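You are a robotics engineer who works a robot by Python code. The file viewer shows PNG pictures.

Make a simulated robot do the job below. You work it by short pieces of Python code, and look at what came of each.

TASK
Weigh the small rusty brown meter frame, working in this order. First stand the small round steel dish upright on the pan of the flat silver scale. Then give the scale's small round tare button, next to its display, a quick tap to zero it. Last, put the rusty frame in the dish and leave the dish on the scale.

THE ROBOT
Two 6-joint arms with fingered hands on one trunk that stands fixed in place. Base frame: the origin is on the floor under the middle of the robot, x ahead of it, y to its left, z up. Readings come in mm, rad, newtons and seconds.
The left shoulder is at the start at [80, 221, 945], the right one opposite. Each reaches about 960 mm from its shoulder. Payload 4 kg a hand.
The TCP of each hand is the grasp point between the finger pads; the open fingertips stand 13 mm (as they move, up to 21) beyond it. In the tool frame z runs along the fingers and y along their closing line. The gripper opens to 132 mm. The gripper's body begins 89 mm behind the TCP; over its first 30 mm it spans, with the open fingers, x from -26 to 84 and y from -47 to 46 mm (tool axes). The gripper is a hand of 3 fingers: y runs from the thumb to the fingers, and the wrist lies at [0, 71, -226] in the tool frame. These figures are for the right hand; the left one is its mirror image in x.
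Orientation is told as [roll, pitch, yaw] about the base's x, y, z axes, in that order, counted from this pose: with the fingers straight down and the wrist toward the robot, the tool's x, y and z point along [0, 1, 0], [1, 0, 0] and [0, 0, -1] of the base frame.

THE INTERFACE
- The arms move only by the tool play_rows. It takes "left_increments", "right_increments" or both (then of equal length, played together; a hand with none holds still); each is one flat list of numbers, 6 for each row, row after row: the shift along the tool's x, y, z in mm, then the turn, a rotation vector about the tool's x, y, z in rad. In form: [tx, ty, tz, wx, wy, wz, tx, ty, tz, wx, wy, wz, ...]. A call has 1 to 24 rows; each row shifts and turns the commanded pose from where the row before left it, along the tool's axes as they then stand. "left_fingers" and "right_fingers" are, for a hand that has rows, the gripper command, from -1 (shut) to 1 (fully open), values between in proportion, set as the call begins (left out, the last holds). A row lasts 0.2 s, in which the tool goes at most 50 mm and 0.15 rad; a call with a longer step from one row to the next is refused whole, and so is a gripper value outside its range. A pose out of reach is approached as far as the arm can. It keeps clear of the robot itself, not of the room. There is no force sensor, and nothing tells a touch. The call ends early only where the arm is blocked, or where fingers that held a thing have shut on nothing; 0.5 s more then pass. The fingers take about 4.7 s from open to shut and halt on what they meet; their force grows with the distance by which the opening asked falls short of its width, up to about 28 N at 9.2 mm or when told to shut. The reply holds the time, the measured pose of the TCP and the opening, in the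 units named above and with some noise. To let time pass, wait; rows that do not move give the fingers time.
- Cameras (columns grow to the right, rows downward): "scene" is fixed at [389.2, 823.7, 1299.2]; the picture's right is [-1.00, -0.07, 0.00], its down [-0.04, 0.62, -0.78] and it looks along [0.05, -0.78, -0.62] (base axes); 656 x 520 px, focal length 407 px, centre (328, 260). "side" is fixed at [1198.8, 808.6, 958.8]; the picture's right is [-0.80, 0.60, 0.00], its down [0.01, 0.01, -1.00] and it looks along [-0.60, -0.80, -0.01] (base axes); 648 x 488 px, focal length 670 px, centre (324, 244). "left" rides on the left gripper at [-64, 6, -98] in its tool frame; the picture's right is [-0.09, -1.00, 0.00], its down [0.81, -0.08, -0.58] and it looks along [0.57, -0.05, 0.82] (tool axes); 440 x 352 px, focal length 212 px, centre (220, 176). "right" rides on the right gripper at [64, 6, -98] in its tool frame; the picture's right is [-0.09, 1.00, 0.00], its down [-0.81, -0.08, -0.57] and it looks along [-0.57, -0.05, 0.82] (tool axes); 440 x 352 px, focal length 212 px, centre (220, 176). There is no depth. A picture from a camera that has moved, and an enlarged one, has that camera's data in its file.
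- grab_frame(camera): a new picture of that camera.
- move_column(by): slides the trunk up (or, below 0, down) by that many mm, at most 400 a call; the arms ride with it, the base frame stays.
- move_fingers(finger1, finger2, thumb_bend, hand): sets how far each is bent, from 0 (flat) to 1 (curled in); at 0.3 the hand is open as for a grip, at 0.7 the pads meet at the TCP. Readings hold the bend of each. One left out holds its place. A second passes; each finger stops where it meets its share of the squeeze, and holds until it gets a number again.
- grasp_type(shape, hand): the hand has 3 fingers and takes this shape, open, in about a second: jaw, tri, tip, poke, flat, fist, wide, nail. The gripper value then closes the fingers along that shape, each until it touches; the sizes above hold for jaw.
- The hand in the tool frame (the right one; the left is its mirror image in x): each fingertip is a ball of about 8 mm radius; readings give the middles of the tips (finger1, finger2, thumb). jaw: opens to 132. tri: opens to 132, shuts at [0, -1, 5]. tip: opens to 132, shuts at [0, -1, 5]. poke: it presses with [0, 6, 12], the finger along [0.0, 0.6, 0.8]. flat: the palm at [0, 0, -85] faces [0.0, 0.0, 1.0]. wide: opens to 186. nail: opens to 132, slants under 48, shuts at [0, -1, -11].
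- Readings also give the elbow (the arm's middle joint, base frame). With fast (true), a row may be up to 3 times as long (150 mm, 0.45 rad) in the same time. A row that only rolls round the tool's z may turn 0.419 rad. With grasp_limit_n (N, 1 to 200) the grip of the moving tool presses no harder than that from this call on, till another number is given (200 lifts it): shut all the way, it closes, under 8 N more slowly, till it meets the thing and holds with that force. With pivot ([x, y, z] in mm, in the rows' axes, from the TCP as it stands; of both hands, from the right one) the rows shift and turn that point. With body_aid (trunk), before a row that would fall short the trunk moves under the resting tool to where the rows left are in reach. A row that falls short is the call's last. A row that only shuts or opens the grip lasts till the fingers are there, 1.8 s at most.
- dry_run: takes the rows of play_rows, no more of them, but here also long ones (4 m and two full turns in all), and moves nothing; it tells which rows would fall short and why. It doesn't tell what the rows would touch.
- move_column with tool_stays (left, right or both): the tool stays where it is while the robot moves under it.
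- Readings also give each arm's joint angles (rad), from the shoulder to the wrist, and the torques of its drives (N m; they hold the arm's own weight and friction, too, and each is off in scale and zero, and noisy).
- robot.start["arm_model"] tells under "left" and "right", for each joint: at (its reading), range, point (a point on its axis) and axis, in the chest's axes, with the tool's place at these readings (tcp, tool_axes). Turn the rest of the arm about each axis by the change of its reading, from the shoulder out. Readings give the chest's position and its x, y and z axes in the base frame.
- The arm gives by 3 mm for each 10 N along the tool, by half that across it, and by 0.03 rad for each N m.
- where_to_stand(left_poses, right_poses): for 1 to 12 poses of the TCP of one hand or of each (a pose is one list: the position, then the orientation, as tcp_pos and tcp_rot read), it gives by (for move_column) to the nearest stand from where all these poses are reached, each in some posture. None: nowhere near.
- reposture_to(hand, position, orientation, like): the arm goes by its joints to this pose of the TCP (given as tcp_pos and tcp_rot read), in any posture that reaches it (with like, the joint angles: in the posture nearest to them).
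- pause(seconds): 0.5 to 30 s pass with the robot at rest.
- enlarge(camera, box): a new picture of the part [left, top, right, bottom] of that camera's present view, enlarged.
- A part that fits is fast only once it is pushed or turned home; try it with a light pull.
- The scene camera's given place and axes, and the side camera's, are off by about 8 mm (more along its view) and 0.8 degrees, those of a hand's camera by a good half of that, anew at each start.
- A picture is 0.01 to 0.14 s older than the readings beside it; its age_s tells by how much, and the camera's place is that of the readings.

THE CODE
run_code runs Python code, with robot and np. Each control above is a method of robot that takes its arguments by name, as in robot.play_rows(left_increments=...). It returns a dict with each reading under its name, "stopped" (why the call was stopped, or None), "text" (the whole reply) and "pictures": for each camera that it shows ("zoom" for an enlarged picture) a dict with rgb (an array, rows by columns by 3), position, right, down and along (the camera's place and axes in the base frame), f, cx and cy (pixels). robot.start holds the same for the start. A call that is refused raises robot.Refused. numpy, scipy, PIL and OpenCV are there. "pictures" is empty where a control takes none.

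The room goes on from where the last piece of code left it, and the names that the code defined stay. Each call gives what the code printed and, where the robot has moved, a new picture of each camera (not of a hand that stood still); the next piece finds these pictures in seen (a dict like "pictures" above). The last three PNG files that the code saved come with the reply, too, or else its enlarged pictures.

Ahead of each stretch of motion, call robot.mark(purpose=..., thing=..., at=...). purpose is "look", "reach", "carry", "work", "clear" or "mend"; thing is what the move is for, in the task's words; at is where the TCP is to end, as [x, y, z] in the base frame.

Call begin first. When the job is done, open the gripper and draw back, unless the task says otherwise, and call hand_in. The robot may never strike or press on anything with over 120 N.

Request:
begin()

```text
The code runs in /workdir/runs/start0.
time: 0.0
left_tcp_pos: [690.5, 442.4, 388.1]
left_tcp_rot: [0.189, -0.473, -0.049]
left_width: 132.1
left_shape: jaw
left_bend: [0.3, 0.3, 0.3]
left_fingertips: [[-12.0, 74.1, 5.0], [11.3, 73.8, 4.7], [-0.2, -74.6, 3.8]]
left_joint angles: [0.309, 0.653, 0.0, 0.878, -0.216, -1.698, -0.26]
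left_joint torques: [7.78, 6.63, 0.89, -1.99, -1.89, -0.83, 1.0]
left_elbow: [329.2, 300.3, 670.3]
right_tcp_pos: [274.5, -200.2, 1013.0]
right_tcp_rot: [0.001, 0.001, 0.001]
right_width: 131.6
right_shape: jaw
right_bend: [0.3, 0.3, 0.3]
right_fingertips: [[12.4, 74.0, 5.0], [-11.1, 73.8, 4.9], [0.4, -74.4, 3.5]]
right_joint angles: [-0.087, 1.386, 0.0, 2.192, -0.063, 2.007, 0.04]
right_joint torques: [0.56, 18.43, -0.55, -4.26, -0.17, -0.57, -0.01]
right_elbow: [451.6, -186.8, 911.6]
trunk travel left (down, up): [-197.0, 643.0]
chest position: [0.1, -1.0, 944.8]
chest axes: [[1.0, 0.0, -0.0002], [0.0, 1.0, 0.0018], [0.0002, -0.0018, 1.0]]
at 0 s; pictures: scene, right, left, side
```

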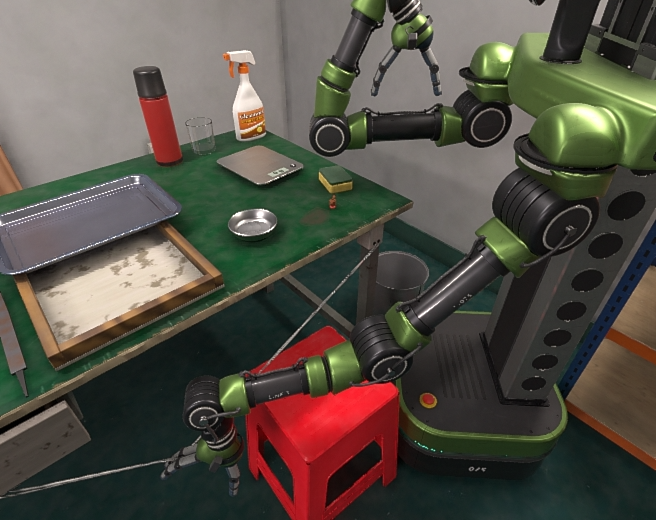

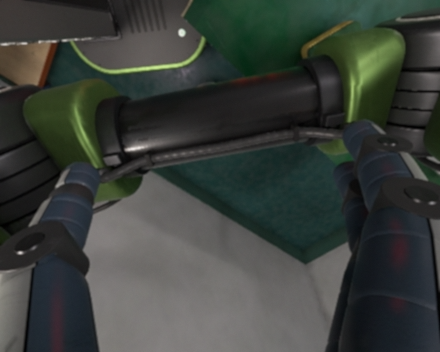

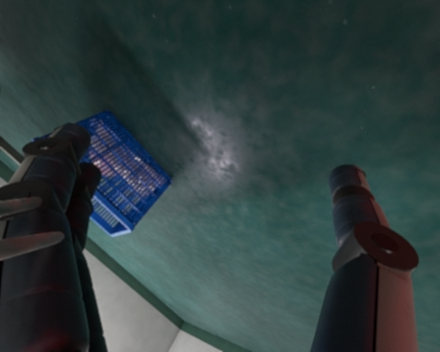

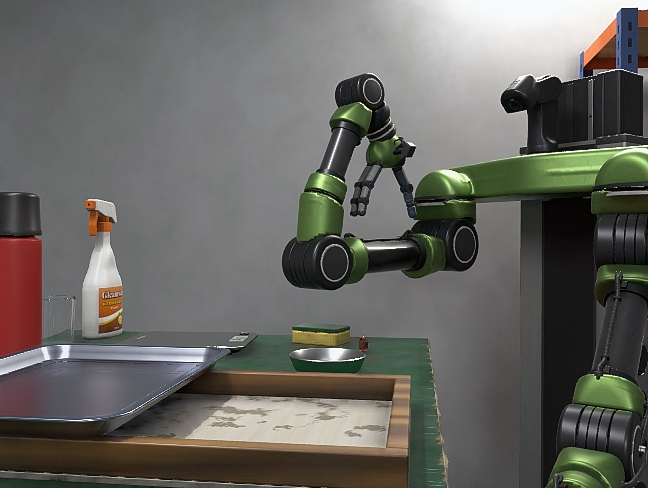

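```python
import json
print(robot.start.keys())
print(json.dumps(robot.start["arm_model"], default=lambda o: np.asarray(o).tolist()))
for k,p in robot.start["pictures"].items():
    print(k, {a:(b if a!='rgb' else b.shape) for a,b in p.items()})
z1=robot.enlarge(camera="scene", box=[205,130,315,200])
z2=robot.enlarge(camera="scene", box=[290,155,380,230])
z3=robot.enlarge(camera="side", box=[280,310,388,390])
print(z1['text'])
```

```text
dict_keys(['stopped', 'text', 'time', 'left_tcp_pos', 'left_tcp_rot', 'left_width', 'left_shape', 'left_bend', 'left_fingertips', 'left_joint angles', 'left_joint torques', 'left_elbow', 'right_tcp_pos', 'right_tcp_rot', 'right_width', 'right_shape', 'right_bend', 'right_fingertips', 'right_joint angles', 'right_joint torques', 'right_elbow', 'trunk travel left (down, up)', 'chest position', 'chest axes', 'pictures', 'arm_model'])
{"left": {"at": [0.30927, 0.65223, 0.0, 0.87825, -0.21642, -1.69838, -0.2604], "range": [[-1.8675, 1.8675], [-1.15192, 2.16421], [0.0, 0.0], [0.03491, 2.56563], [-2.86234, 2.86234], [-2.00713, 2.00713], [-3.00197, 3.00197]], "point": [[79.6, 222.6, 103.3], [79.6, 222.4, -0.3], [144.7, 243.0, -89.7], [325.2, 300.4, -275.4], [427.9, 333.1, -317.7], [649.3, 403.8, -327.2], [633.6, 414.4, -394.6]], "axis": [[-0.0002, 0.0018, 1.0], [0.3044, -0.9525, 0.0018], [0.0, 0.0, 0.0], [0.3044, -0.9525, 0.0018], [-0.9518, -0.3041, 0.0406], [0.2891, -0.9333, -0.2129], [0.2229, -0.1507, 0.9631]], "slides": [false, false, false, false, false, false, false], "tcp": [689.1, 443.5, -556.9], "tool_axes": [[-0.0396, 0.9858, 0.1634], [0.8894, -0.0397, 0.4553], [0.4553, 0.1633, -0.8752]]}, "right": {"at": [-0.08744, 1.38544, 0.0, 2.19213, -0.06213, 2.00783, 0.04049], "range": [[-1.8675, 1.8675], [-1.15192, 2.16421], [0.0, 0.0], [0.03491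, 2.56563], [-2.86234, 2.86234], [-2.00713, 2.00713], [-3.00197, 3.00197]], "point": [[79.6, -219.1, 104.1], [79.6, -219.3, 0.5], [189.8, -209.7, -20.2], [453.7, -186.5, -31.2], [441.9, -187.4, 84.0], [344.0, -195.6, 294.8], [299.0, -195.7, 241.2]], "axis": [[0.0002, -0.0018, -1.0], [0.0873, -0.9962, 0.0018], [0.0, 0.0, 0.0], [0.0873, -0.9962, 0.0018], [-0.421, -0.0352, 0.9064], [0.031, -0.9992, -0.0244], [-0.6431, -0.0012, -0.7658]], "slides": [false, false, false, false, false, false, false], "tcp": [273.2, -195.9, 69.2], "tool_axes": [[-0.0001, 1.0, -0.0016], [1.0, 0.0001, -0.0005], [-0.0005, -0.0016, -1.0]]}}
scene {'position': array([ 389.2,  823.7, 1299.2]), 'right': array([-0.9978, -0.0661,  0.    ]), 'down': array([-0.0412,  0.6218, -0.7821]), 'along': array([ 0.0517, -0.7803, -0.6232]), 'f': 406.6, 'cx': 328.0, 'cy': 260.0, 'age_s': 0.118, 'rgb': (520, 656, 3)}
right {'position': array([ 280. , -137. , 1109.7]), 'right': array([ 0.9958, -0.0917, -0.0018]), 'down': array([-0.074 , -0.8151,  0.5745]), 'along': array([-0.0541, -0.572 , -0.8185]), 'f': 211.7, 'cx': 220.0, 'cy': 176.0, 'age_s': 0.039, 'rgb': (352, 440, 3)}
left {'position': array([651.8, 363.1, 466.9]), 'right': array([-0.8815, -0.05  , -0.4695]), 'down': array([-0.3618,  0.7104,  0.6037]), 'along': array([ 0.3034,  0.702 , -0.6443]), 'f': 211.7, 'cx': 220.0, 'cy': 176.0, 'age_s': 0.039, 'rgb': (352, 440, 3)}
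side {'position': array([1198.8,  808.6,  958.8]), 'right': array([-0.8001,  0.5999,  0.    ]), 'down': array([ 0.0053,  0.0071, -1.    ]), 'along': array([-0.5999, -0.8001, -0.0089]), 'f': 670.4, 'cx': 324.0, 'cy': 244.0, 'age_s': 0.081, 'rgb': (488, 648, 3)}
5.96 times; it has an f, cx and cy of its own
at 0 s; pictures: 002_zoom.png, 003_zoom.png, 004_zoom.png
```

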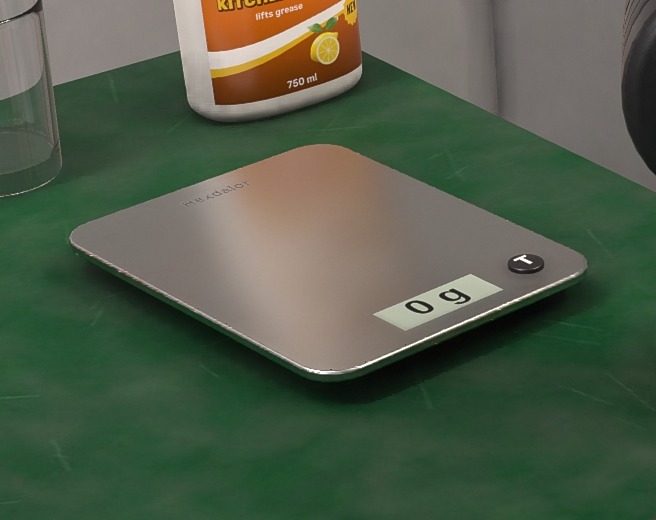

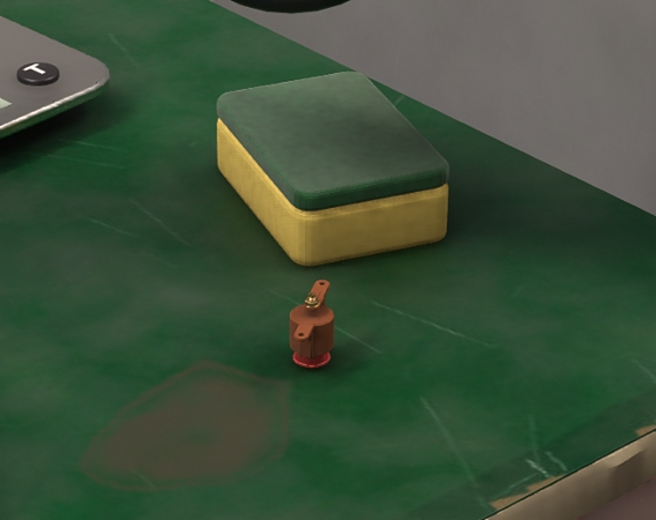

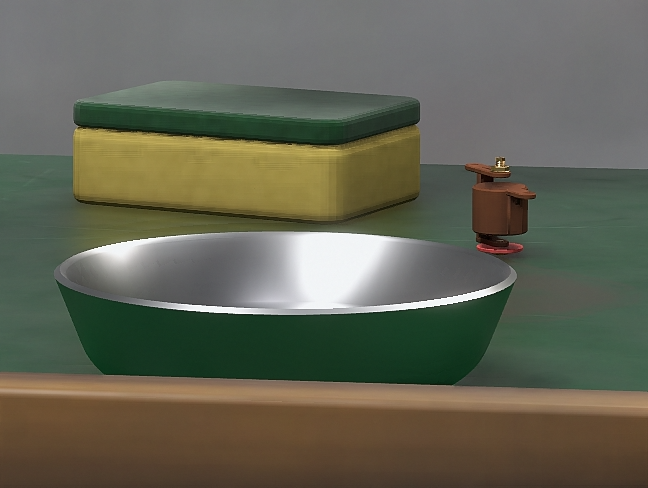

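```python
Z={}
Z['scale_sc']=z1['pictures']['zoom'];Z['frame_sc']=z2['pictures']['zoom'];Z['dish_sd']=z3['pictures']['zoom']
for k in Z: print(k,{a:b for a,b in Z[k].items() if a!='rgb'})
Z['dish_sc']=robot.enlarge(camera="scene", box=[210,190,300,260])['pictures']['zoom']
Z['scale_sd']=robot.enlarge(camera="side", box=[170,300,278,380])['pictures']['zoom']
Z['scale_sd2']=robot.enlarge(camera="side", box=[70,290,270,400])['pictures']['zoom']
```

```text
scale_sc {'position': array([ 389.2,  823.7, 1299.2]), 'right': array([-0.9978, -0.0661,  0.    ]), 'down': array([-0.0412,  0.6218, -0.7821]), 'along': array([ 0.0517, -0.7803, -0.6232]), 'f': 2424.7, 'cx': 733.5, 'cy': 826.5, 'age_s': 0.118}
frame_sc {'position': array([ 389.2,  823.7, 1299.2]), 'right': array([-0.9978, -0.0661,  0.    ]), 'down': array([-0.0412,  0.6218, -0.7821]), 'along': array([ 0.0517, -0.7803, -0.6232]), 'f': 2819.0, 'cx': 279.5, 'cy': 728.0, 'age_s': 0.118}
dish_sd {'position': array([1198.8,  808.6,  958.8]), 'right': array([-0.8001,  0.5999,  0.    ]), 'down': array([ 0.0053,  0.0071, -1.    ]), 'along': array([-0.5999, -0.8001, -0.0089]), 'f': 4022.3, 'cx': 264.0, 'cy': -392.0, 'age_s': 0.081}
at 0 s; pictures: 005_zoom.png, 006_zoom.png, 007_zoom.png
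```

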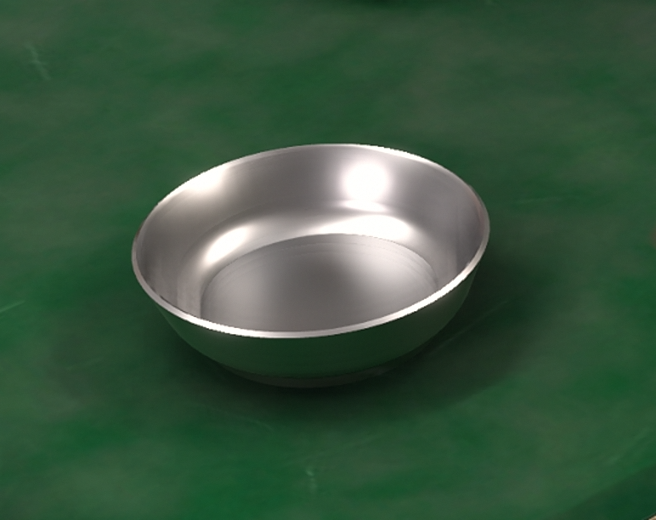

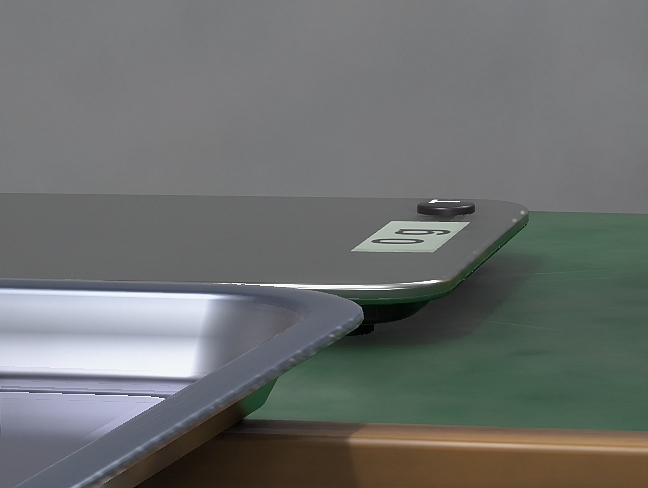

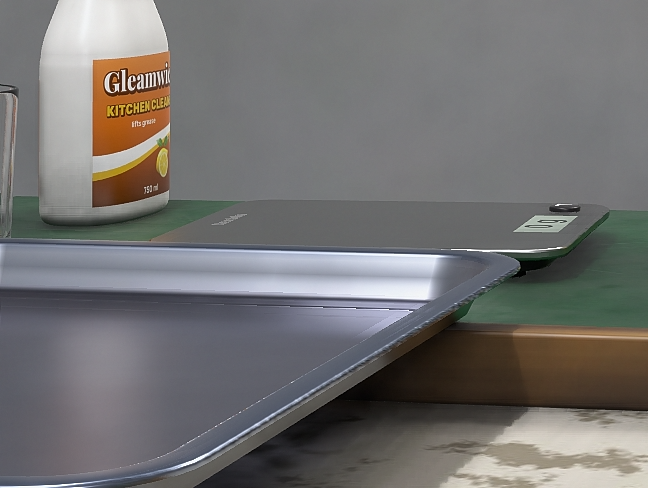

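```python
np.set_printoptions(precision=3,suppress=True,linewidth=150)
def ray(c,u,v):
    d=np.array(c['along'])+np.array(c['right'])*(u-c['cx'])/c['f']+np.array(c['down'])*(v-c['cy'])/c['f']
    return np.array(c['position'],float),d/np.linalg.norm(d)
def tri(*obs):
    A=np.zeros((3,3));b=np.zeros(3);rs=[]
    for c,u,v in obs:
        o,d=ray(c,u,v);M=np.eye(3)-np.outer(d,d);A+=M;b+=M@o;rs.append((o,M))
    p=np.linalg.solve(A,b)
    return p,[round(float(np.linalg.norm(M@(p-o))),1) for o,M in rs]
def onz(c,u,v,z):
    o,d=ray(c,u,v);return o+d*(z-o[2])/d[2]
def proj(c,p):
    q=np.asarray(p,float)-c['position'];w=q@c['along']
    return np.stack([c['cx']+c['f']*(q@c['right'])/w,c['cy']+c['f']*(q@c['down'])/w],-1)
SC=robot.start['pictures']['scene'];SD=robot.start['pictures']['side']
print('button',tri((Z['scale_sc'],525.5,261.5),(Z['scale_sd'],446,204)))
print('disp c1',tri((Z['scale_sc'],373.5,314),(Z['scale_sd'],350.5,251)))
print('disp c2',tri((Z['scale_sc'],405,331),(Z['scale_sd'],435,252)))
print('disp c3',tri((Z['scale_sc'],503,289),(Z['scale_sd'],470,222.5)))
print('disp c4',tri((Z['scale_sc'],471,274),(Z['scale_sd'],392,221.5)))
print('frame screw top',tri((Z['frame_sc'],311.5,298),(Z['dish_sd'],501,158)))
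print('frame bot',tri((Z['frame_sc'],312,359),(Z['dish_sd'],499.5,249)))
print('frame tab near',tri((Z['frame_sc'],302.5,334),(Z['dish_sd'],526,193.5)))
print('frame tab far',tri((Z['frame_sc'],321.5,284),(Z['dish_sd'],475,165)))
print('sponge corner bottom',tri((Z['frame_sc'],303,265),(Z['dish_sd'],338,221)))
print('sponge corner top',tri((Z['frame_sc'],300,193),(Z['dish_sd'],340,122)))
print('table corner',tri((SC,413,203),(SD,428,338.5)))
print('dish',tri((Z['dish_sc'],311,240),(Z['dish_sd'],286,272)))
```

```text
button (array([ 566.766, -277.493,  776.569]), [5.3, 5.3])
disp c1 (array([ 631.99 , -219.641,  775.057]), [5.3, 5.3])
disp c2 (array([ 613.81 , -202.626,  775.3  ]), [5.2, 5.2])
disp c3 (array([ 574.163, -250.336,  774.748]), [5.2, 5.2])
disp c4 (array([ 592.266, -266.023,  774.659]), [5.4, 5.4])
frame screw top (array([439.429, -83.759, 783.398]), [5.8, 5.8])
frame bot (array([439.057, -84.858, 756.775]), [5.7, 5.7])
frame tab near (array([441.691, -70.397, 775.398]), [5.2, 5.2])
frame tab far (array([436.41 , -99.693, 779.683]), [5.2, 5.2])
sponge corner bottom (array([ 446.306, -152.926,  757.373]), [5.0, 5.0])
sponge corner top (array([ 447.279, -151.547,  788.442]), [4.2, 4.2])
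table corner (array([ 229.081, -130.942,  751.93 ]), [8.3, 8.3])
dish (array([616.777,  46.184, 786.985]), [5.5, 5.5])
at 0 s; pictures: none, as the robot has not moved
```

```python
from scipy.spatial.transform import Rotation as Ro
from PIL import Image, ImageDraw
R0=np.array([[0,1,0],[1,0,0],[0,0,-1.]]).T
def rotm(rpy): return Ro.from_euler('xyz',rpy).as_matrix()@R0
def rpy_of(R): return Ro.from_matrix(R@R0.T).as_euler('xyz')
S=robot.start
print(rotm(S['left_tcp_rot']).T)
def tips(s,h): return np.array(s[h+'_tcp_pos'])+np.array(s[h+'_fingertips'])@rotm(s[h+'_tcp_rot']).T
print(tips(S,'right'),tips(S,'left'))
def draw(c,pts,name,r=4,scale=1,col=(255,0,0)):
    im=Image.fromarray(np.asarray(c['rgb']).astype(np.uint8))
    if scale!=1: im=im.resize((im.width*scale,im.height*scale),Image.BICUBIC)
    d=ImageDraw.Draw(im)
    for p in pts:
        u,v=proj(c,p)*scale; d.ellipse([u-r,v-r,u+r,v+r],outline=col)
    im.save(name)
Z['rh_sc']=robot.enlarge(camera="scene", box=[350,15,460,102])['pictures']['zoom']
Z['rh_sd']=robot.enlarge(camera="side", box=[330,140,438,222])['pictures']['zoom']
Z['lh_sc']=robot.enlarge(camera="scene", box=[145,420,255,507])['pictures']['zoom']
draw(Z['rh_sc'],tips(S,'right'),'a.png');draw(Z['rh_sd'],tips(S,'right'),'b.png');draw(Z['lh_sc'],tips(S,'left'),'c.png')
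for k,h in (('rh_sc','right'),('rh_sd','right'),('lh_sc','left')): print(k,proj(Z[k],tips(S,h)))
```

```text
[[-0.037  0.985  0.167]
 [ 0.889 -0.044  0.456]
 [ 0.456  0.166 -0.874]]
[[ 348.483 -187.721 1007.938]
 [ 348.306 -211.221 1008.015]
 [ 200.096 -199.871 1009.575]] [[759.114 428.175 415.478]
 [757.84  451.094 419.501]
 [625.911 446.086 350.759]]
rh_sc [[137.856 461.831]
 [137.122 444.321]
 [509.975 455.839]]
rh_sd [[219.21  433.531]
 [173.611 435.439]
 [517.793 439.429]]
lh_sc [[144.712 233.184]
 [121.458 293.007]
 [520.929 389.017]]
at 0 s; pictures: a.png, b.png, c.png
```

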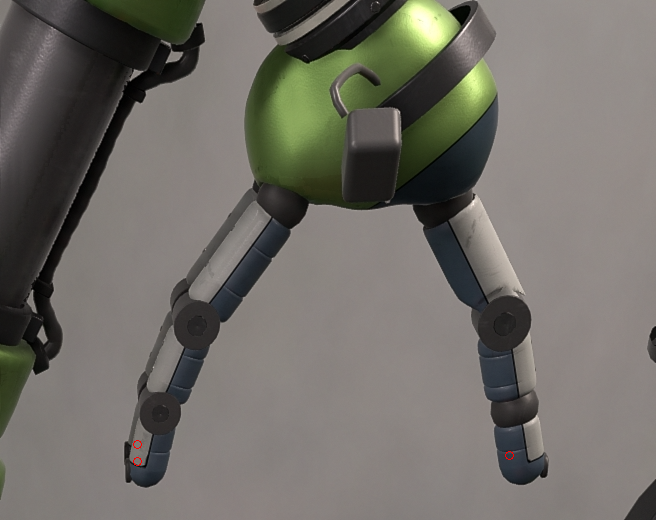

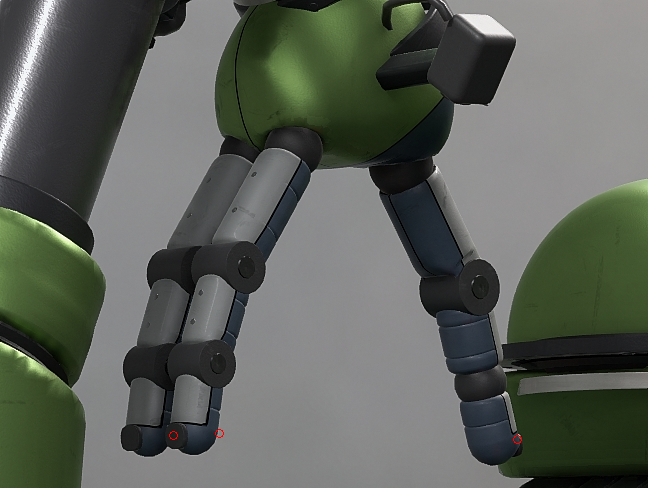

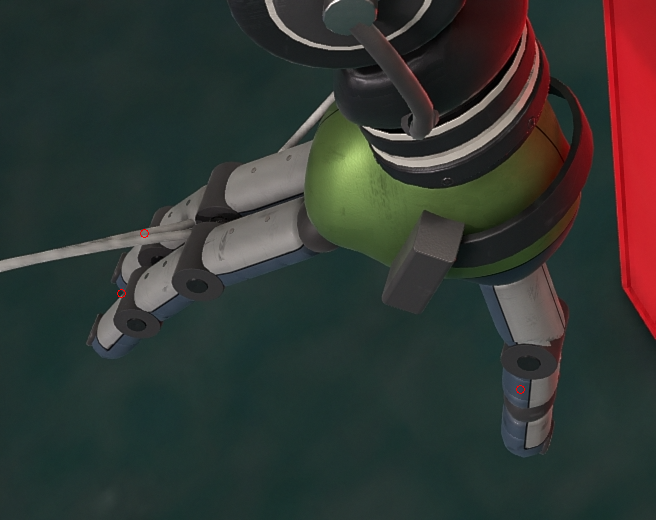

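```python
a=robot.enlarge(camera="scene", box=[0,330,260,520])
b=robot.enlarge(camera="scene", box=[220,200,440,400])
c=robot.enlarge(camera="scene", box=[100,40,420,290])
```

```text
at 0 s; pictures: 011_zoom.png, 012_zoom.png, 013_zoom.png
```

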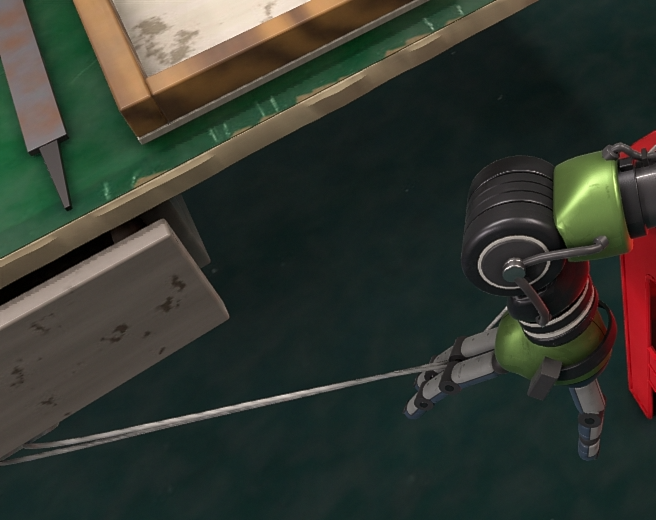

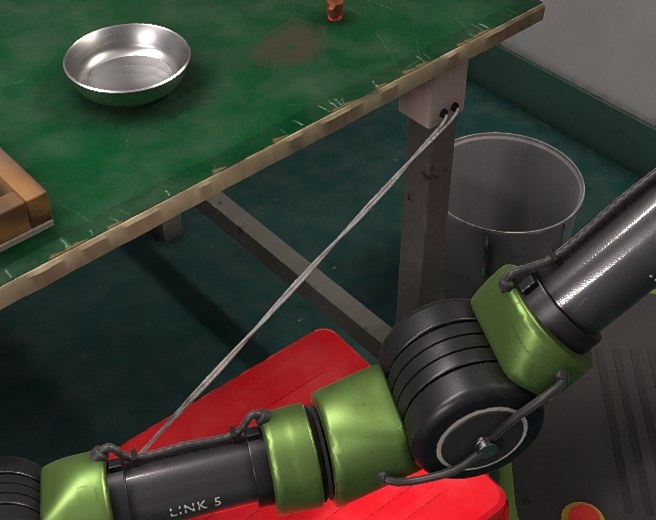

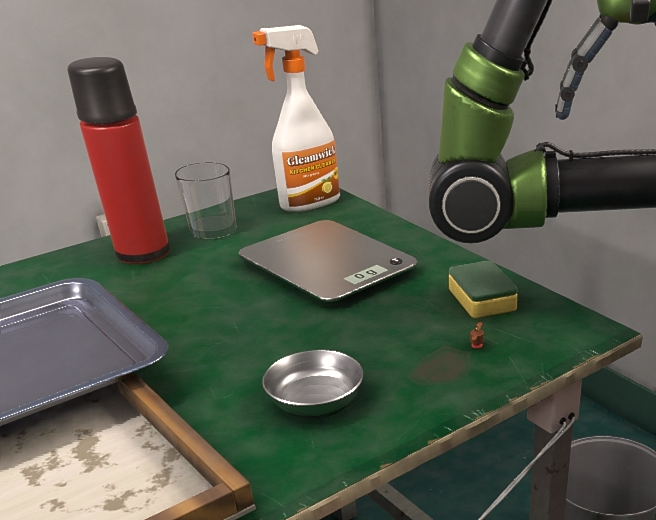

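```python
for u,v in [(413,203),(300,262),(200,315),(100,367),(0,418),(268,132),(0,196)]:
    print((u,v),onz(SC,u,v,757))
print(tri((Z['lh_sc'],135,283),(S['pictures']['left'],68,143)))
for z in (700,650,600,550,500,450,400):
    print(z,onz(SC,378,245,z),onz(SC,260,368,z),onz(SC,177,458,z),onz(SC,0,497,z))
l=robot.enlarge(camera="left", box=[0,100,220,276])
r=robot.enlarge(camera="side", box=[380,300,648,488])
```

```text
(413, 203) [ 229.658 -106.734  757.   ]
(300, 262) [493.144 155.565 757.   ]
(200, 315) [657.134 321.374 757.   ]
(100, 367) [781.86  444.623 757.   ]
(0, 418) [880.807 539.853 757.   ]
(268, 132) [ 693.977 -566.053  757.   ]
(0, 196) [1324.967  -70.598  757.   ]
(array([761.576, 439.99 , 416.815]), [7.6, 7.6])
700 [319.152   5.708 700.   ] [538.924 388.088 700.   ] [629.22  553.384 700.   ] [851.536 621.273 700.   ]
650 [313.307 -62.549 650.   ] [551.417 351.738 650.   ] [649.249 530.828 650.   ] [890.115 604.382 650.   ]
600 [ 307.462 -130.806  600.   ] [563.911 315.389 600.   ] [669.277 508.271 600.   ] [928.695 587.49  600.   ]
550 [ 301.617 -199.063  550.   ] [576.405 279.039 550.   ] [689.305 485.715 550.   ] [967.274 570.599 550.   ]
500 [ 295.772 -267.32   500.   ] [588.898 242.69  500.   ] [709.334 463.159 500.   ] [1005.854  553.707  500.   ]
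450 [ 289.927 -335.577  450.   ] [601.392 206.34  450.   ] [729.362 440.602 450.   ] [1044.433  536.816  450.   ]
400 [ 284.082 -403.834  400.   ] [613.886 169.991 400.   ] [749.391 418.046 400.   ] [1083.013  519.925  400.   ]
at 0 s; pictures: 014_zoom.png, 015_zoom.png
```

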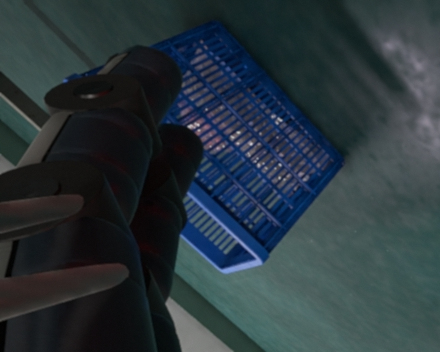

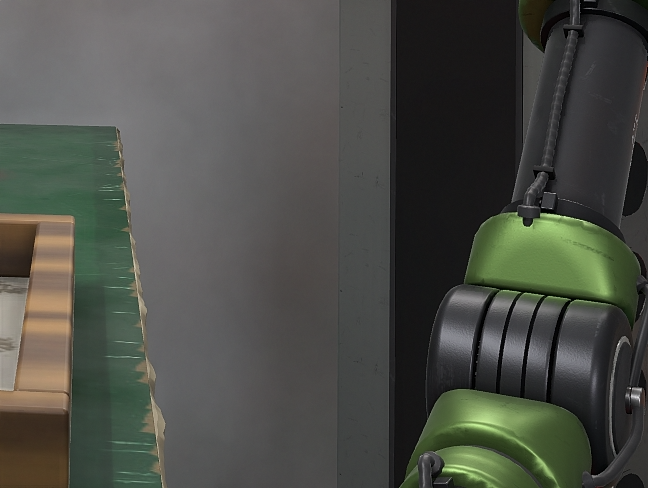

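```python
g=robot.grab_frame(camera='left'); print(g.keys(), g['text'])
r=robot.pause(seconds=0.5); print(r['text'])
a=robot.enlarge(camera="scene", box=[150,432,215,484])
b=robot.enlarge(camera="scene", box=[0,440,100,520])
c=robot.enlarge(camera="scene", box=[340,215,420,279])
```

```text
dict_keys(['stopped', 'text', 'taken', 'pictures']) taken
time: 0.5
left_tcp_pos: [692.5, 440.9, 392.1]
left_tcp_rot: [0.193, -0.486, -0.056]
left_width: 132.1
left_shape: jaw
left_bend: [0.32, 0.31, 0.3]
left_fingertips: [[-12.2, 69.6, 7.2], [12.4, 73.0, 6.3], [-0.2, -74.6, 3.8]]
left_joint angles: [0.307, 0.641, 0.0, 0.913, -0.216, -1.703, -0.267]
left_joint torques: [3.27, 13.55, 0.66, 3.72, -0.93, -0.33, 0.39]
left_elbow: [323.0, 299.1, 669.0]
right_tcp_pos: [274.4, -198.0, 1013.9]
right_tcp_rot: [0.001, 0.001, 0.001]
right_width: 131.6
right_shape: jaw
right_bend: [0.3, 0.3, 0.3]
right_fingertips: [[12.4, 74.0, 5.0], [-11.1, 73.8, 4.9], [0.4, -74.4, 3.5]]
right_joint angles: [-0.089, 1.386, 0.0, 2.196, -0.065, 2.004, 0.04]
right_joint torques: [-0.31, 19.08, -0.44, -4.67, -0.23, -0.5, 0.0]
right_elbow: [451.6, -186.8, 911.6]
trunk travel left (down, up): [-197.0, 643.0]
chest position: [2.1, -0.5, 944.9]
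chest axes: [[1.0, -0.0003, -0.0019], [0.0003, 1.0, 0.0004], [0.0019, -0.0004, 1.0]]
at 1 s; pictures: scene, left, side, 018_zoom.png, 019_zoom.png, 020_zoom.png
```

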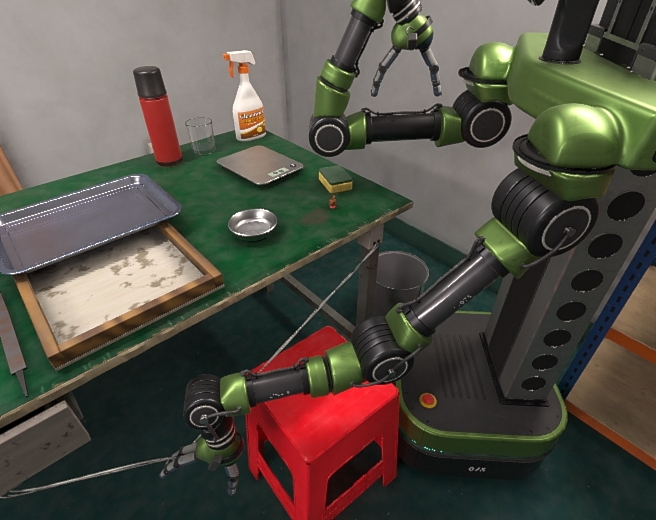

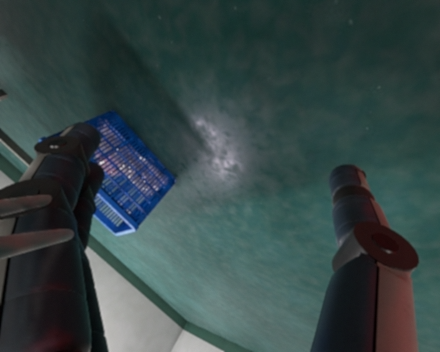

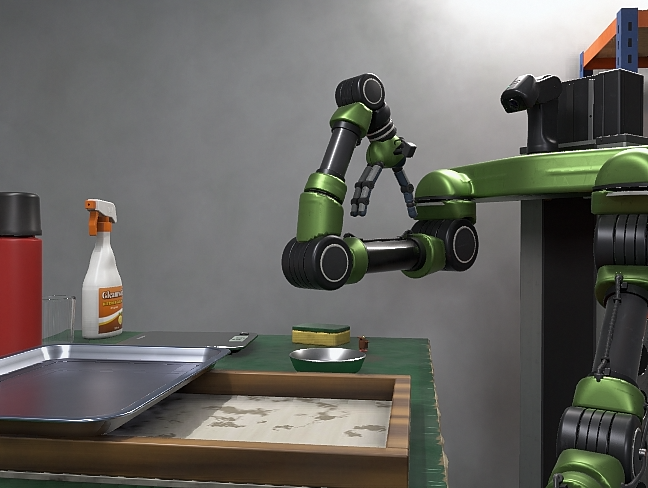

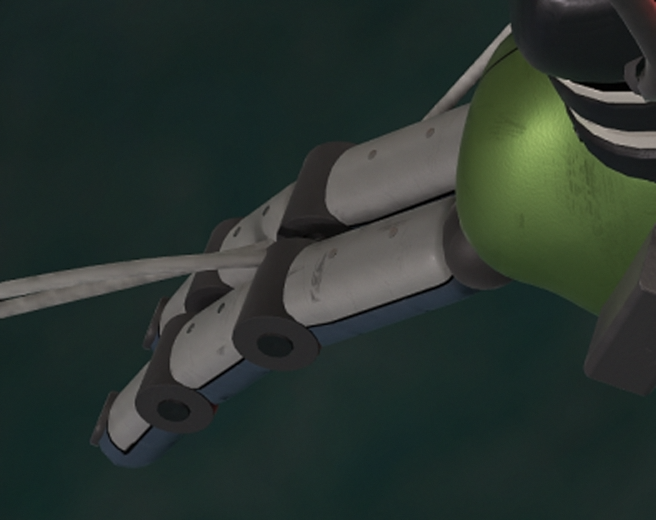

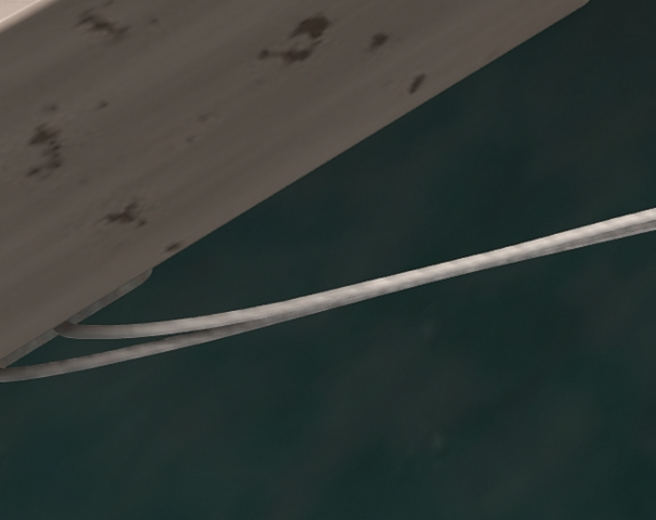

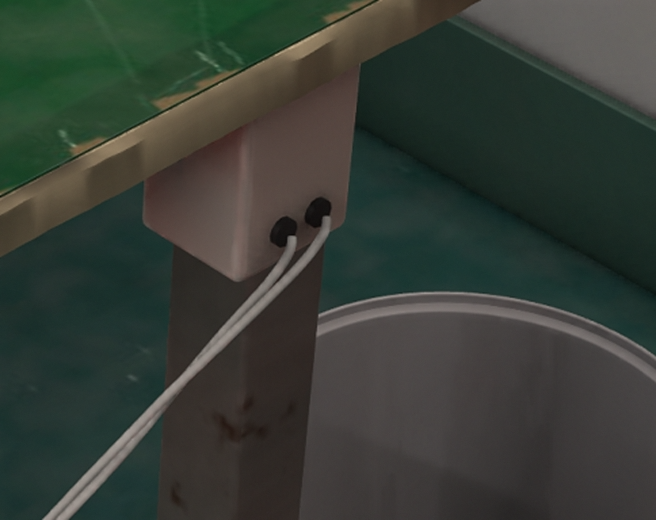

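```python
from scipy.optimize import least_squares
S1=r; Z['lh_sc2']=a['pictures']['zoom']
AM=S['arm_model']
def fk(q,h='right',cz=944.9):
    m=AM[h];R=np.eye(3);t=np.array([0,0,cz]);pts=[];axs=[]
    for i in range(7):
        p=np.array(m['point'][i]);ax=np.array(m['axis'][i])
        pts.append(R@p+t);axs.append(R@ax)
        Ri=Ro.from_rotvec(ax*(q[i]-m['at'][i])).as_matrix()
        t=R@(p-Ri@p)+t;R=R@Ri
    return R@np.array(m['tcp'])+t,R@np.array(m['tool_axes']).T,np.array(pts),np.array(axs)
idx=[0,1,3,4,5,6]
def ik(p,R,q0,h='right',cz=944.9,lim=True):
    rg=np.array(AM[h]['range'])[idx]
    def f(x):
        q=np.zeros(7);q[idx]=x;P,Q,_,_=fk(q,h,cz)
        return np.r_[P-p,300*Ro.from_matrix(Q@R.T).as_rotvec()]
    x0=np.array(q0)[idx]
    s=least_squares(f,np.clip(x0,rg[:,0]+1e-4,rg[:,1]-1e-4),bounds=(rg[:,0],rg[:,1])) if lim else least_squares(f,x0)
    q=np.zeros(7);q[idx]=s.x;return q,np.linalg.norm(s.fun)
# bundle adjustment
known=[('scene',Z['rh_sc'],tips(S,'right')[0],(148,468)),('scene',Z['rh_sc'],tips(S,'right')[2],(519,465)),
('side',Z['rh_sd'],tips(S,'right')[0],(194,431)),('side',Z['rh_sd'],tips(S,'right')[1],(147,433)),('side',Z['rh_sd'],tips(S,'right')[2],(490,441)),
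('scene',Z['lh_sc'],tips(S,'left')[2],(526,433)),('scene',Z['lh_sc2'],tips(S1,'left')[1],(133,432))]
pairs={'button':[('scene',Z['scale_sc'],525.5,261.5),('side',Z['scale_sd'],446,204)],
'd1':[('scene',Z['scale_sc'],373.5,314),('side',Z['scale_sd'],350.5,251)],
'd2':[('scene',Z['scale_sc'],405,331),('side',Z['scale_sd'],435,252)],
'd3':[('scene',Z['scale_sc'],503,289),('side',Z['scale_sd'],470,222.5)],
'd4':[('scene',Z['scale_sc'],471,274),('side',Z['scale_sd'],392,221.5)],
'screw':[('scene',Z['frame_sc'],311.5,298),('side',Z['dish_sd'],501,158)],
'fbot':[('scene',Z['frame_sc'],312,359),('side',Z['dish_sd'],499.5,249)],
'tabn':[('scene',Z['frame_sc'],302.5,334),('side',Z['dish_sd'],526,193.5)],
'tabf':[('scene',Z['frame_sc'],321.5,284),('side',Z['dish_sd'],475,165)],
'spb':[('scene',Z['frame_sc'],303,265),('side',Z['dish_sd'],338,221)]}
CAL={'scene':np.zeros(6),'side':np.zeros(6),'right':np.zeros(6)}
def cor(c,name,cal=None):
    x=(cal or CAL)[name];A=np.array([c['right'],c['down'],c['along']]).T
    B=A@Ro.from_rotvec(x[3:]).as_matrix();d=dict(c)
    d['position']=np.array(c['position'])+A@x[:3];d['right'],d['down'],d['along']=B.T;return d
def miss(c,p,u,v):
    q=p-c['position'];w=q@c['along'];return (proj(c,p)-[u,v])*w/c['f']
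def bundle(extra=None,x_extra=()):
    names=list(pairs);cams=list(CAL)
    P0=[tri(*[(cor(c,n),u,v) for n,c,u,v in pairs[k]])[0] for k in names]
    def un(x): return {n:x[6*i:6*i+6] for i,n in enumerate(cams)},{k:x[18+3*i:21+3*i] for i,k in enumerate(names)},x[18+3*len(names):]
    def f(x):
        cal,P,e=un(x);res=[]
        for n in cams: res+=list(cal[n]/(np.array([5,5,9,.009,.009,.009])*(0.55 if n=='right' else 1)))
        for n,c,p,uv in known: res+=list(miss(cor(c,n,cal),p,*uv)/1.2)
        for k in names:
            for n,c,u,v in pairs[k]: res+=list(miss(cor(c,n,cal),P[k],u,v)/0.6)
        zs=np.array([P[k][2] for k in('d1','d2','d3','d4')]);res+=list((zs-zs.mean())/0.2)
        res.append((P['spb'][2]-P['fbot'][2]+1)/1.0)
        if extra: res+=list(extra(cal,P,e))
        return np.array(res)
    s=least_squares(f,np.r_[np.concatenate([CAL[n] for n in cams]),np.concatenate(P0),x_extra],x_scale='jac')
    cal,P,e=un(s.x);CAL.update(cal);sd=np.sqrt(np.diag(np.linalg.inv(s.jac.T@s.jac)));_,sP,se=un(sd)
    print('cost',2*s.cost,len(s.fun)-len(s.x));
    for n in cams: print(n,cal[n][:3],np.degrees(cal[n][3:]))
    for k in names: print(k,P[k],sP[k])
    print('extra',e,se)
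    return P,e
rim=[('scene',Z['dish_sc'],[(132,256),(490,225),(335,143),(285,338),(160,200),(230,160),(420,157),(470,187),(160,305),(215,331),(380,323),(460,282)]),
     ('side',Z['dish_sd'],[(54,273),(517,273),(286,231.5),(286,314)])]
def rimres(cal,P,e):
    out=[];th=np.linspace(0,2*np.pi,721)
    C=np.c_[e[0]+e[3]*np.cos(th),e[1]+e[3]*np.sin(th),np.full_like(th,e[2])]
    for n,c,uvs in rim:
        cc=cor(c,n,cal);pp=proj(cc,C);w=(e[:3]-cc['position'])@cc['along']
        for uv in uvs:
            i=np.argmin(np.linalg.norm(pp[:-1]-uv,axis=1));t=pp[i+1]-pp[i-1 if i else -2];t/=np.linalg.norm(t)
            dd=np.array(uv)-pp[i];out.append((t[0]*dd[1]-t[1]*dd[0])*w/cc['f']/0.8)
    return out
P,E=bundle(rimres,[617,46,787,57])
for nm,p,yaw in (('dish',[617,46,780],130),('scale',[660,-295,800],120),('frame',[439,-84,770],170)):
  for h in (200,250,300):
    q,e=ik(np.array(p,float),rotm([0,0,np.radians(yaw)]),[0.3,0.4,0,1.8,-2.2,1.2,0.3],cz=945+h)
    q2,e2=ik(np.array(p,float),rotm([0,0,np.radians(yaw)]),[0.3,0.4,0,1.8,2.2,1.2,-0.3],cz=945+h)
    if e2<e:q,e=q2,e2
    print(nm,h,q,round(e,1),fk(q,cz=945+h)[2][3])
```

```text
cost 15.340630385446765 41
scene [-4.185 -2.509 11.857] [0.286 0.081 0.146]
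side [1.54  1.381 2.642] [ 0.048  0.321 -0.087]
right [-0. -0.  0.] [-0. -0.  0.]
button [ 564.283 -268.897  781.915] [1.116 2.462 1.359]
d1 [ 628.642 -212.933  780.056] [1.09  2.332 1.301]
d2 [ 610.73  -196.095  780.093] [1.059 2.235 1.294]
d3 [ 571.634 -242.206  780.059] [1.081 2.329 1.293]
d4 [ 589.436 -257.869  780.041] [1.105 2.429 1.3  ]
screw [439.758 -75.449 789.005] [0.885 1.817 1.114]
fbot [439.506 -76.359 763.039] [0.904 1.805 1.15 ]
tabn [442.014 -62.339 781.083] [0.881 1.822 1.147]
tabf [436.759 -91.12  785.373] [0.898 1.825 1.112]
spb [ 446.208 -144.277  763.042] [0.955 1.92  1.137]
extra [614.026  49.21  791.981  55.053] [0.846 1.911 1.309 0.336]
dish 200 [-0.576  0.686  0.     1.373  2.414  1.865  1.16 ] 0.0 [303.398 -74.303 879.185]
dish 250 [-0.576  0.64   0.     1.302  2.433  1.777  1.239] 0.0 [292.89  -81.112 917.211]
dish 300 [-0.577  0.61   0.     1.206  2.446  1.681  1.321] 0.0 [285.772 -85.713 959.702]
scale 200 [0.026 0.605 0.    1.583 2.554 1.742 0.784] 0.0 [ 323.968 -226.132  858.675]
scale 250 [0.026 0.545 0.    1.526 2.561 1.645 0.849] 0.0 [ 306.62  -225.665  894.747]
scale 300 [0.026 0.501 0.    1.447 2.563 1.541 0.917] 0.0 [ 292.941 -225.292  934.886]
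frame 200 [-0.472  0.065  0.     2.317  2.737  1.775  0.439] 0.0 [ 135.28  -191.513  773.802]
frame 250 [-0.472 -0.022  0.     2.24   2.745  1.624  0.503] 0.0 [ 106.129 -206.389  819.786]
frame 300 [-0.472 -0.086  0.     2.146  2.743  1.478  0.565] 0.0 [  84.713 -217.327  868.669]
at 1 s; pictures: none, as the robot has not moved
```

```python
sc=cor(SC,'scene');sd=cor(SD,'side');zs=cor(Z['scale_sc'],'scene')
def inter(a,b,c,d):
    t=np.linalg.solve(np.c_[(b-a)[:2],(c-d)[:2]],(c-a)[:2]);return a+(b-a)*t[0]
ed=[[(85,222),(290,149)],[(350,149),(578,251)],[(575,274),(355,369)],[(300,368),(80,250)]]
L=[[onz(zs,*p,780) for p in e] for e in ed]
cs=np.array([inter(*L[i],*L[(i+1)%4]) for i in range(4)]);print(cs,cs.mean(0),[np.linalg.norm(cs[i]-cs[i-1]) for i in range(4)])
for u,v in [(413,202),(300,260),(200,313),(100,365),(0,417),(268,132)]:
    p=onz(sc,u,v,762);print((u,v),p,p[1]-p[0])
for n,u,v,z in [('spray',251,135,762),('glass',203,150,762),('flask',168,159,762),('wood corner',224,278,800),('wood c2',165,222,800),('wood c3',52,360,800),('tray',181,208,825),('drawer',65,401,690),('drawer2',90,440,600)]:
    p=onz(sc,u,v,z);print(n,p,p[1]-p[0])
zf=cor(Z['frame_sc'],'scene')
for uv in [(216,95),(358,70),(450,165),(298,195)]: print('sponge',onz(zf,*uv,794))
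Pl,Rl,pl,al=fk(S1['left_joint angles'],'left');print(pl,al)
a=robot.enlarge(camera="scene", box=[140,330,300,457]);ca=cor(a['pictures']['zoom'],'scene')
draw(ca,[pl[5]+al[5]*k for k in(-50,-25,0,25,50)]+[pl[6]]+[pl[5]+np.array([.707,-.707,0])*k for k in (50,60)],'a.png')
```

```text
[[ 692.876 -417.908  780.   ]
 [ 527.44  -274.523  780.   ]
 [ 637.905 -145.26   780.   ]
 [ 804.148 -289.253  780.   ]] [ 665.592 -281.736  780.   ] [np.float64(170.09860489310142), np.float64(218.92473138199708), np.float64(170.03338138936948), np.float64(219.9331906762717)]
(413, 202) [ 234.138 -114.054  762.   ] -348.1925889210305
(300, 260) [496.476 144.053 762.   ] -352.4228484285801
(200, 313) [659.253 309.641 762.   ] -349.61120636019007
(100, 365) [782.641 432.297 762.   ] -350.34409126083796
(0, 417) [879.213 528.295 762.   ] -350.91769526378596
(268, 132) [ 694.127 -571.85   762.   ] -1265.9770299228353
spray [ 747.913 -540.621  762.   ] -1288.5344677458615
glass [ 875.078 -404.973  762.   ] -1280.0509233990806
flask [ 962.187 -331.277  762.   ] -1293.4644654864042
wood corner [623.74  254.322 800.   ] -369.4185313000917
wood c2 [805.221  74.628 800.   ] -730.5925658894308
wood c3 [831.187 455.179 800.   ] -376.00796576842555
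tray [770.413  54.02  825.   ] -716.3938879257306
drawer [856.787 455.217 690.   ] -401.5698770104928
drawer2 [837.575 473.716 600.   ] -363.85922193674463
sponge [ 486.158 -225.831  794.   ]
sponge [ 430.388 -252.233  794.   ]
sponge [ 391.719 -170.929  794.   ]
sponge [ 448.445 -142.978  794.   ]
[[  79.6    222.6   1048.2  ]
 [  79.6    222.4    944.6  ]
 [ 143.786  242.546  854.439]
 [ 322.419  298.899  666.625]
 [ 426.111  331.662  626.872]
 [ 647.82   401.916  622.841]
 [ 633.364  412.899  555.224]] [[-0.     0.002  1.   ]
 [ 0.302 -0.953  0.002]
 [ 0.     0.     0.   ]
 [ 0.302 -0.953  0.002]
 [-0.953 -0.302  0.017]
 [ 0.292 -0.933 -0.213]
 [ 0.205 -0.156  0.966]]
at 1 s; pictures: a.png
```

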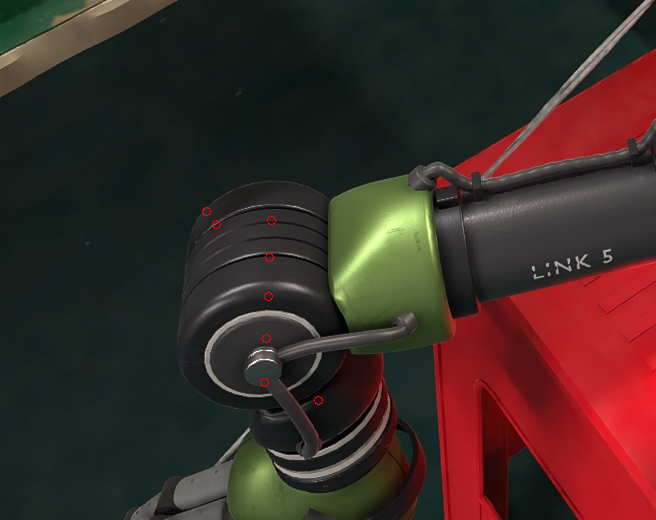

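```python
robot.mark(purpose="reach",thing="small round steel dish",at=[614,49,788])
r=robot.move_column(by=250);print(r['text']);last=r
a=robot.enlarge(camera="scene", box=[20,330,260,520])
```

```text
time: 4.1
left_tcp_pos: [689.9, 442.4, 634.6]
left_tcp_rot: [0.185, -0.466, -0.043]
left_width: 132.1
left_shape: jaw
left_bend: [0.3, 0.29, 0.3]
left_fingertips: [[-12.3, 72.8, 5.7], [11.8, 74.8, 5.4], [-0.2, -74.6, 3.8]]
left_joint angles: [0.309, 0.651, 0.0, 0.881, -0.216, -1.702, -0.26]
left_joint torques: [0.17, 19.59, 0.84, 7.32, -0.14, -0.17, -0.17]
left_elbow: [325.6, 298.5, 920.9]
right_tcp_pos: [277.1, -196.8, 1261.6]
right_tcp_rot: [0.001, 0.001, 0.001]
right_width: 131.6
right_shape: jaw
right_bend: [0.3, 0.3, 0.3]
right_fingertips: [[12.4, 74.0, 5.0], [-11.1, 73.8, 4.9], [0.4, -74.4, 3.5]]
right_joint angles: [-0.087, 1.389, 0.0, 2.197, -0.063, 2.002, 0.038]
right_joint torques: [0.27, 19.35, -0.49, -4.58, -0.16, -0.64, 0.04]
right_elbow: [450.9, -186.9, 1161.5]
trunk travel left (down, up): [-447.0, 393.0]
chest position: [4.9, 2.0, 1194.2]
chest axes: [[1.0, 0.0, -0.0037], [0.0, 1.0, -0.0008], [0.0037, 0.0008, 1.0]]
at 4 s; pictures: scene, right, left, side, 024_zoom.png
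```

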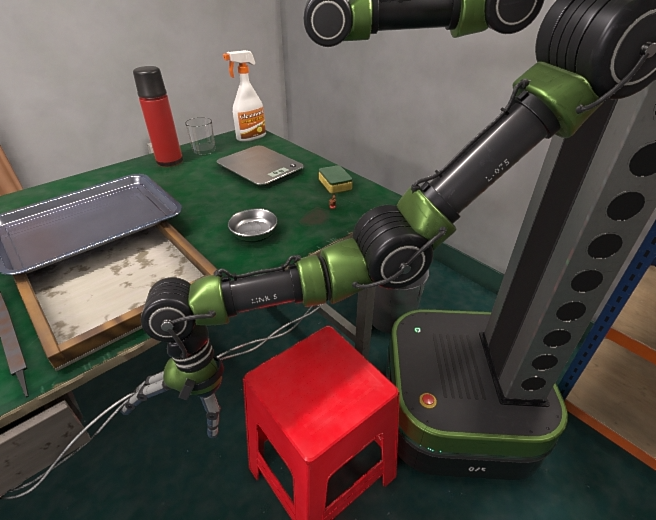

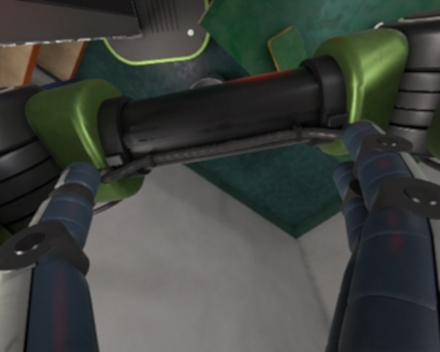

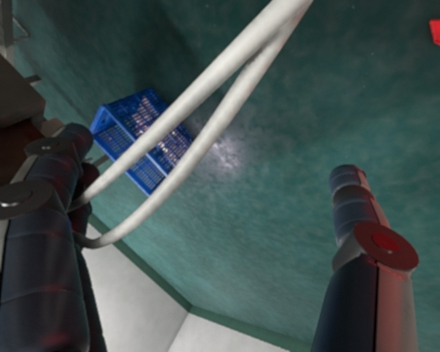

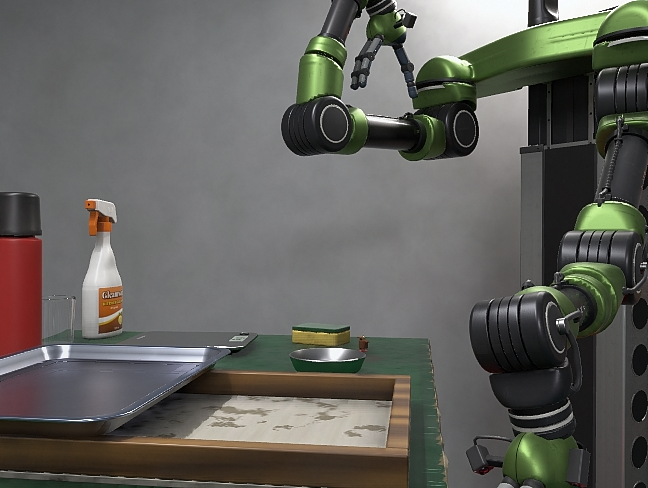

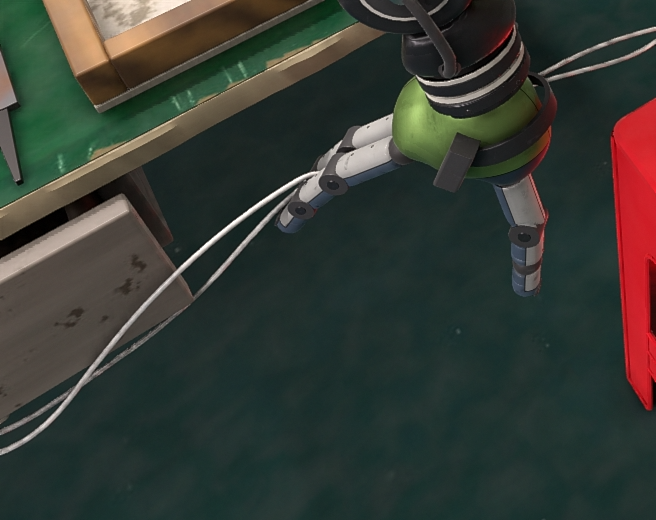

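```python
robot.mark(purpose="mend",thing="leads caught between the left fingers",at=[690,442,635])
r=robot.move_fingers(finger2=0.6,hand="left");print(r['text']);last=r
import time;time.sleep(1.0)
a=robot.enlarge(camera="scene", box=[20,330,260,520])
```

```text
time: 6.2
left_tcp_pos: [689.2, 443.3, 639.4]
left_tcp_rot: [0.187, -0.472, -0.047]
left_width: 133.8
left_shape: fingers
left_bend: [0.31, 0.6, 0.3]
left_fingertips: [[-12.3, 72.8, 5.7], [12.0, 25.1, 5.4], [-0.2, -74.6, 3.8]]
left_joint angles: [0.309, 0.641, 0.0, 0.908, -0.218, -1.712, -0.264]
left_joint torques: [0.16, 19.2, 0.82, 7.13, -0.21, -0.1, -0.06]
left_elbow: [322.4, 297.8, 918.0]
right_tcp_pos: [276.6, -197.1, 1262.0]
right_tcp_rot: [0.001, 0.001, 0.001]
right_width: 131.6
right_shape: jaw
right_bend: [0.3, 0.3, 0.3]
right_fingertips: [[12.4, 74.0, 5.0], [-11.1, 73.8, 4.9], [0.4, -74.4, 3.5]]
right_joint angles: [-0.087, 1.389, 0.0, 2.196, -0.063, 2.002, 0.038]
right_joint torques: [0.43, 19.14, -0.28, -4.21, -0.17, -0.6, -0.03]
right_elbow: [450.9, -186.9, 1161.5]
trunk travel left (down, up): [-447.0, 393.0]
chest position: [3.3, 0.2, 1194.1]
chest axes: [[1.0, 0.0, -0.0032], [0.0, 1.0, -0.0006], [0.0032, 0.0006, 1.0]]
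at 7 s; pictures: scene, side, 027_zoom.png
```

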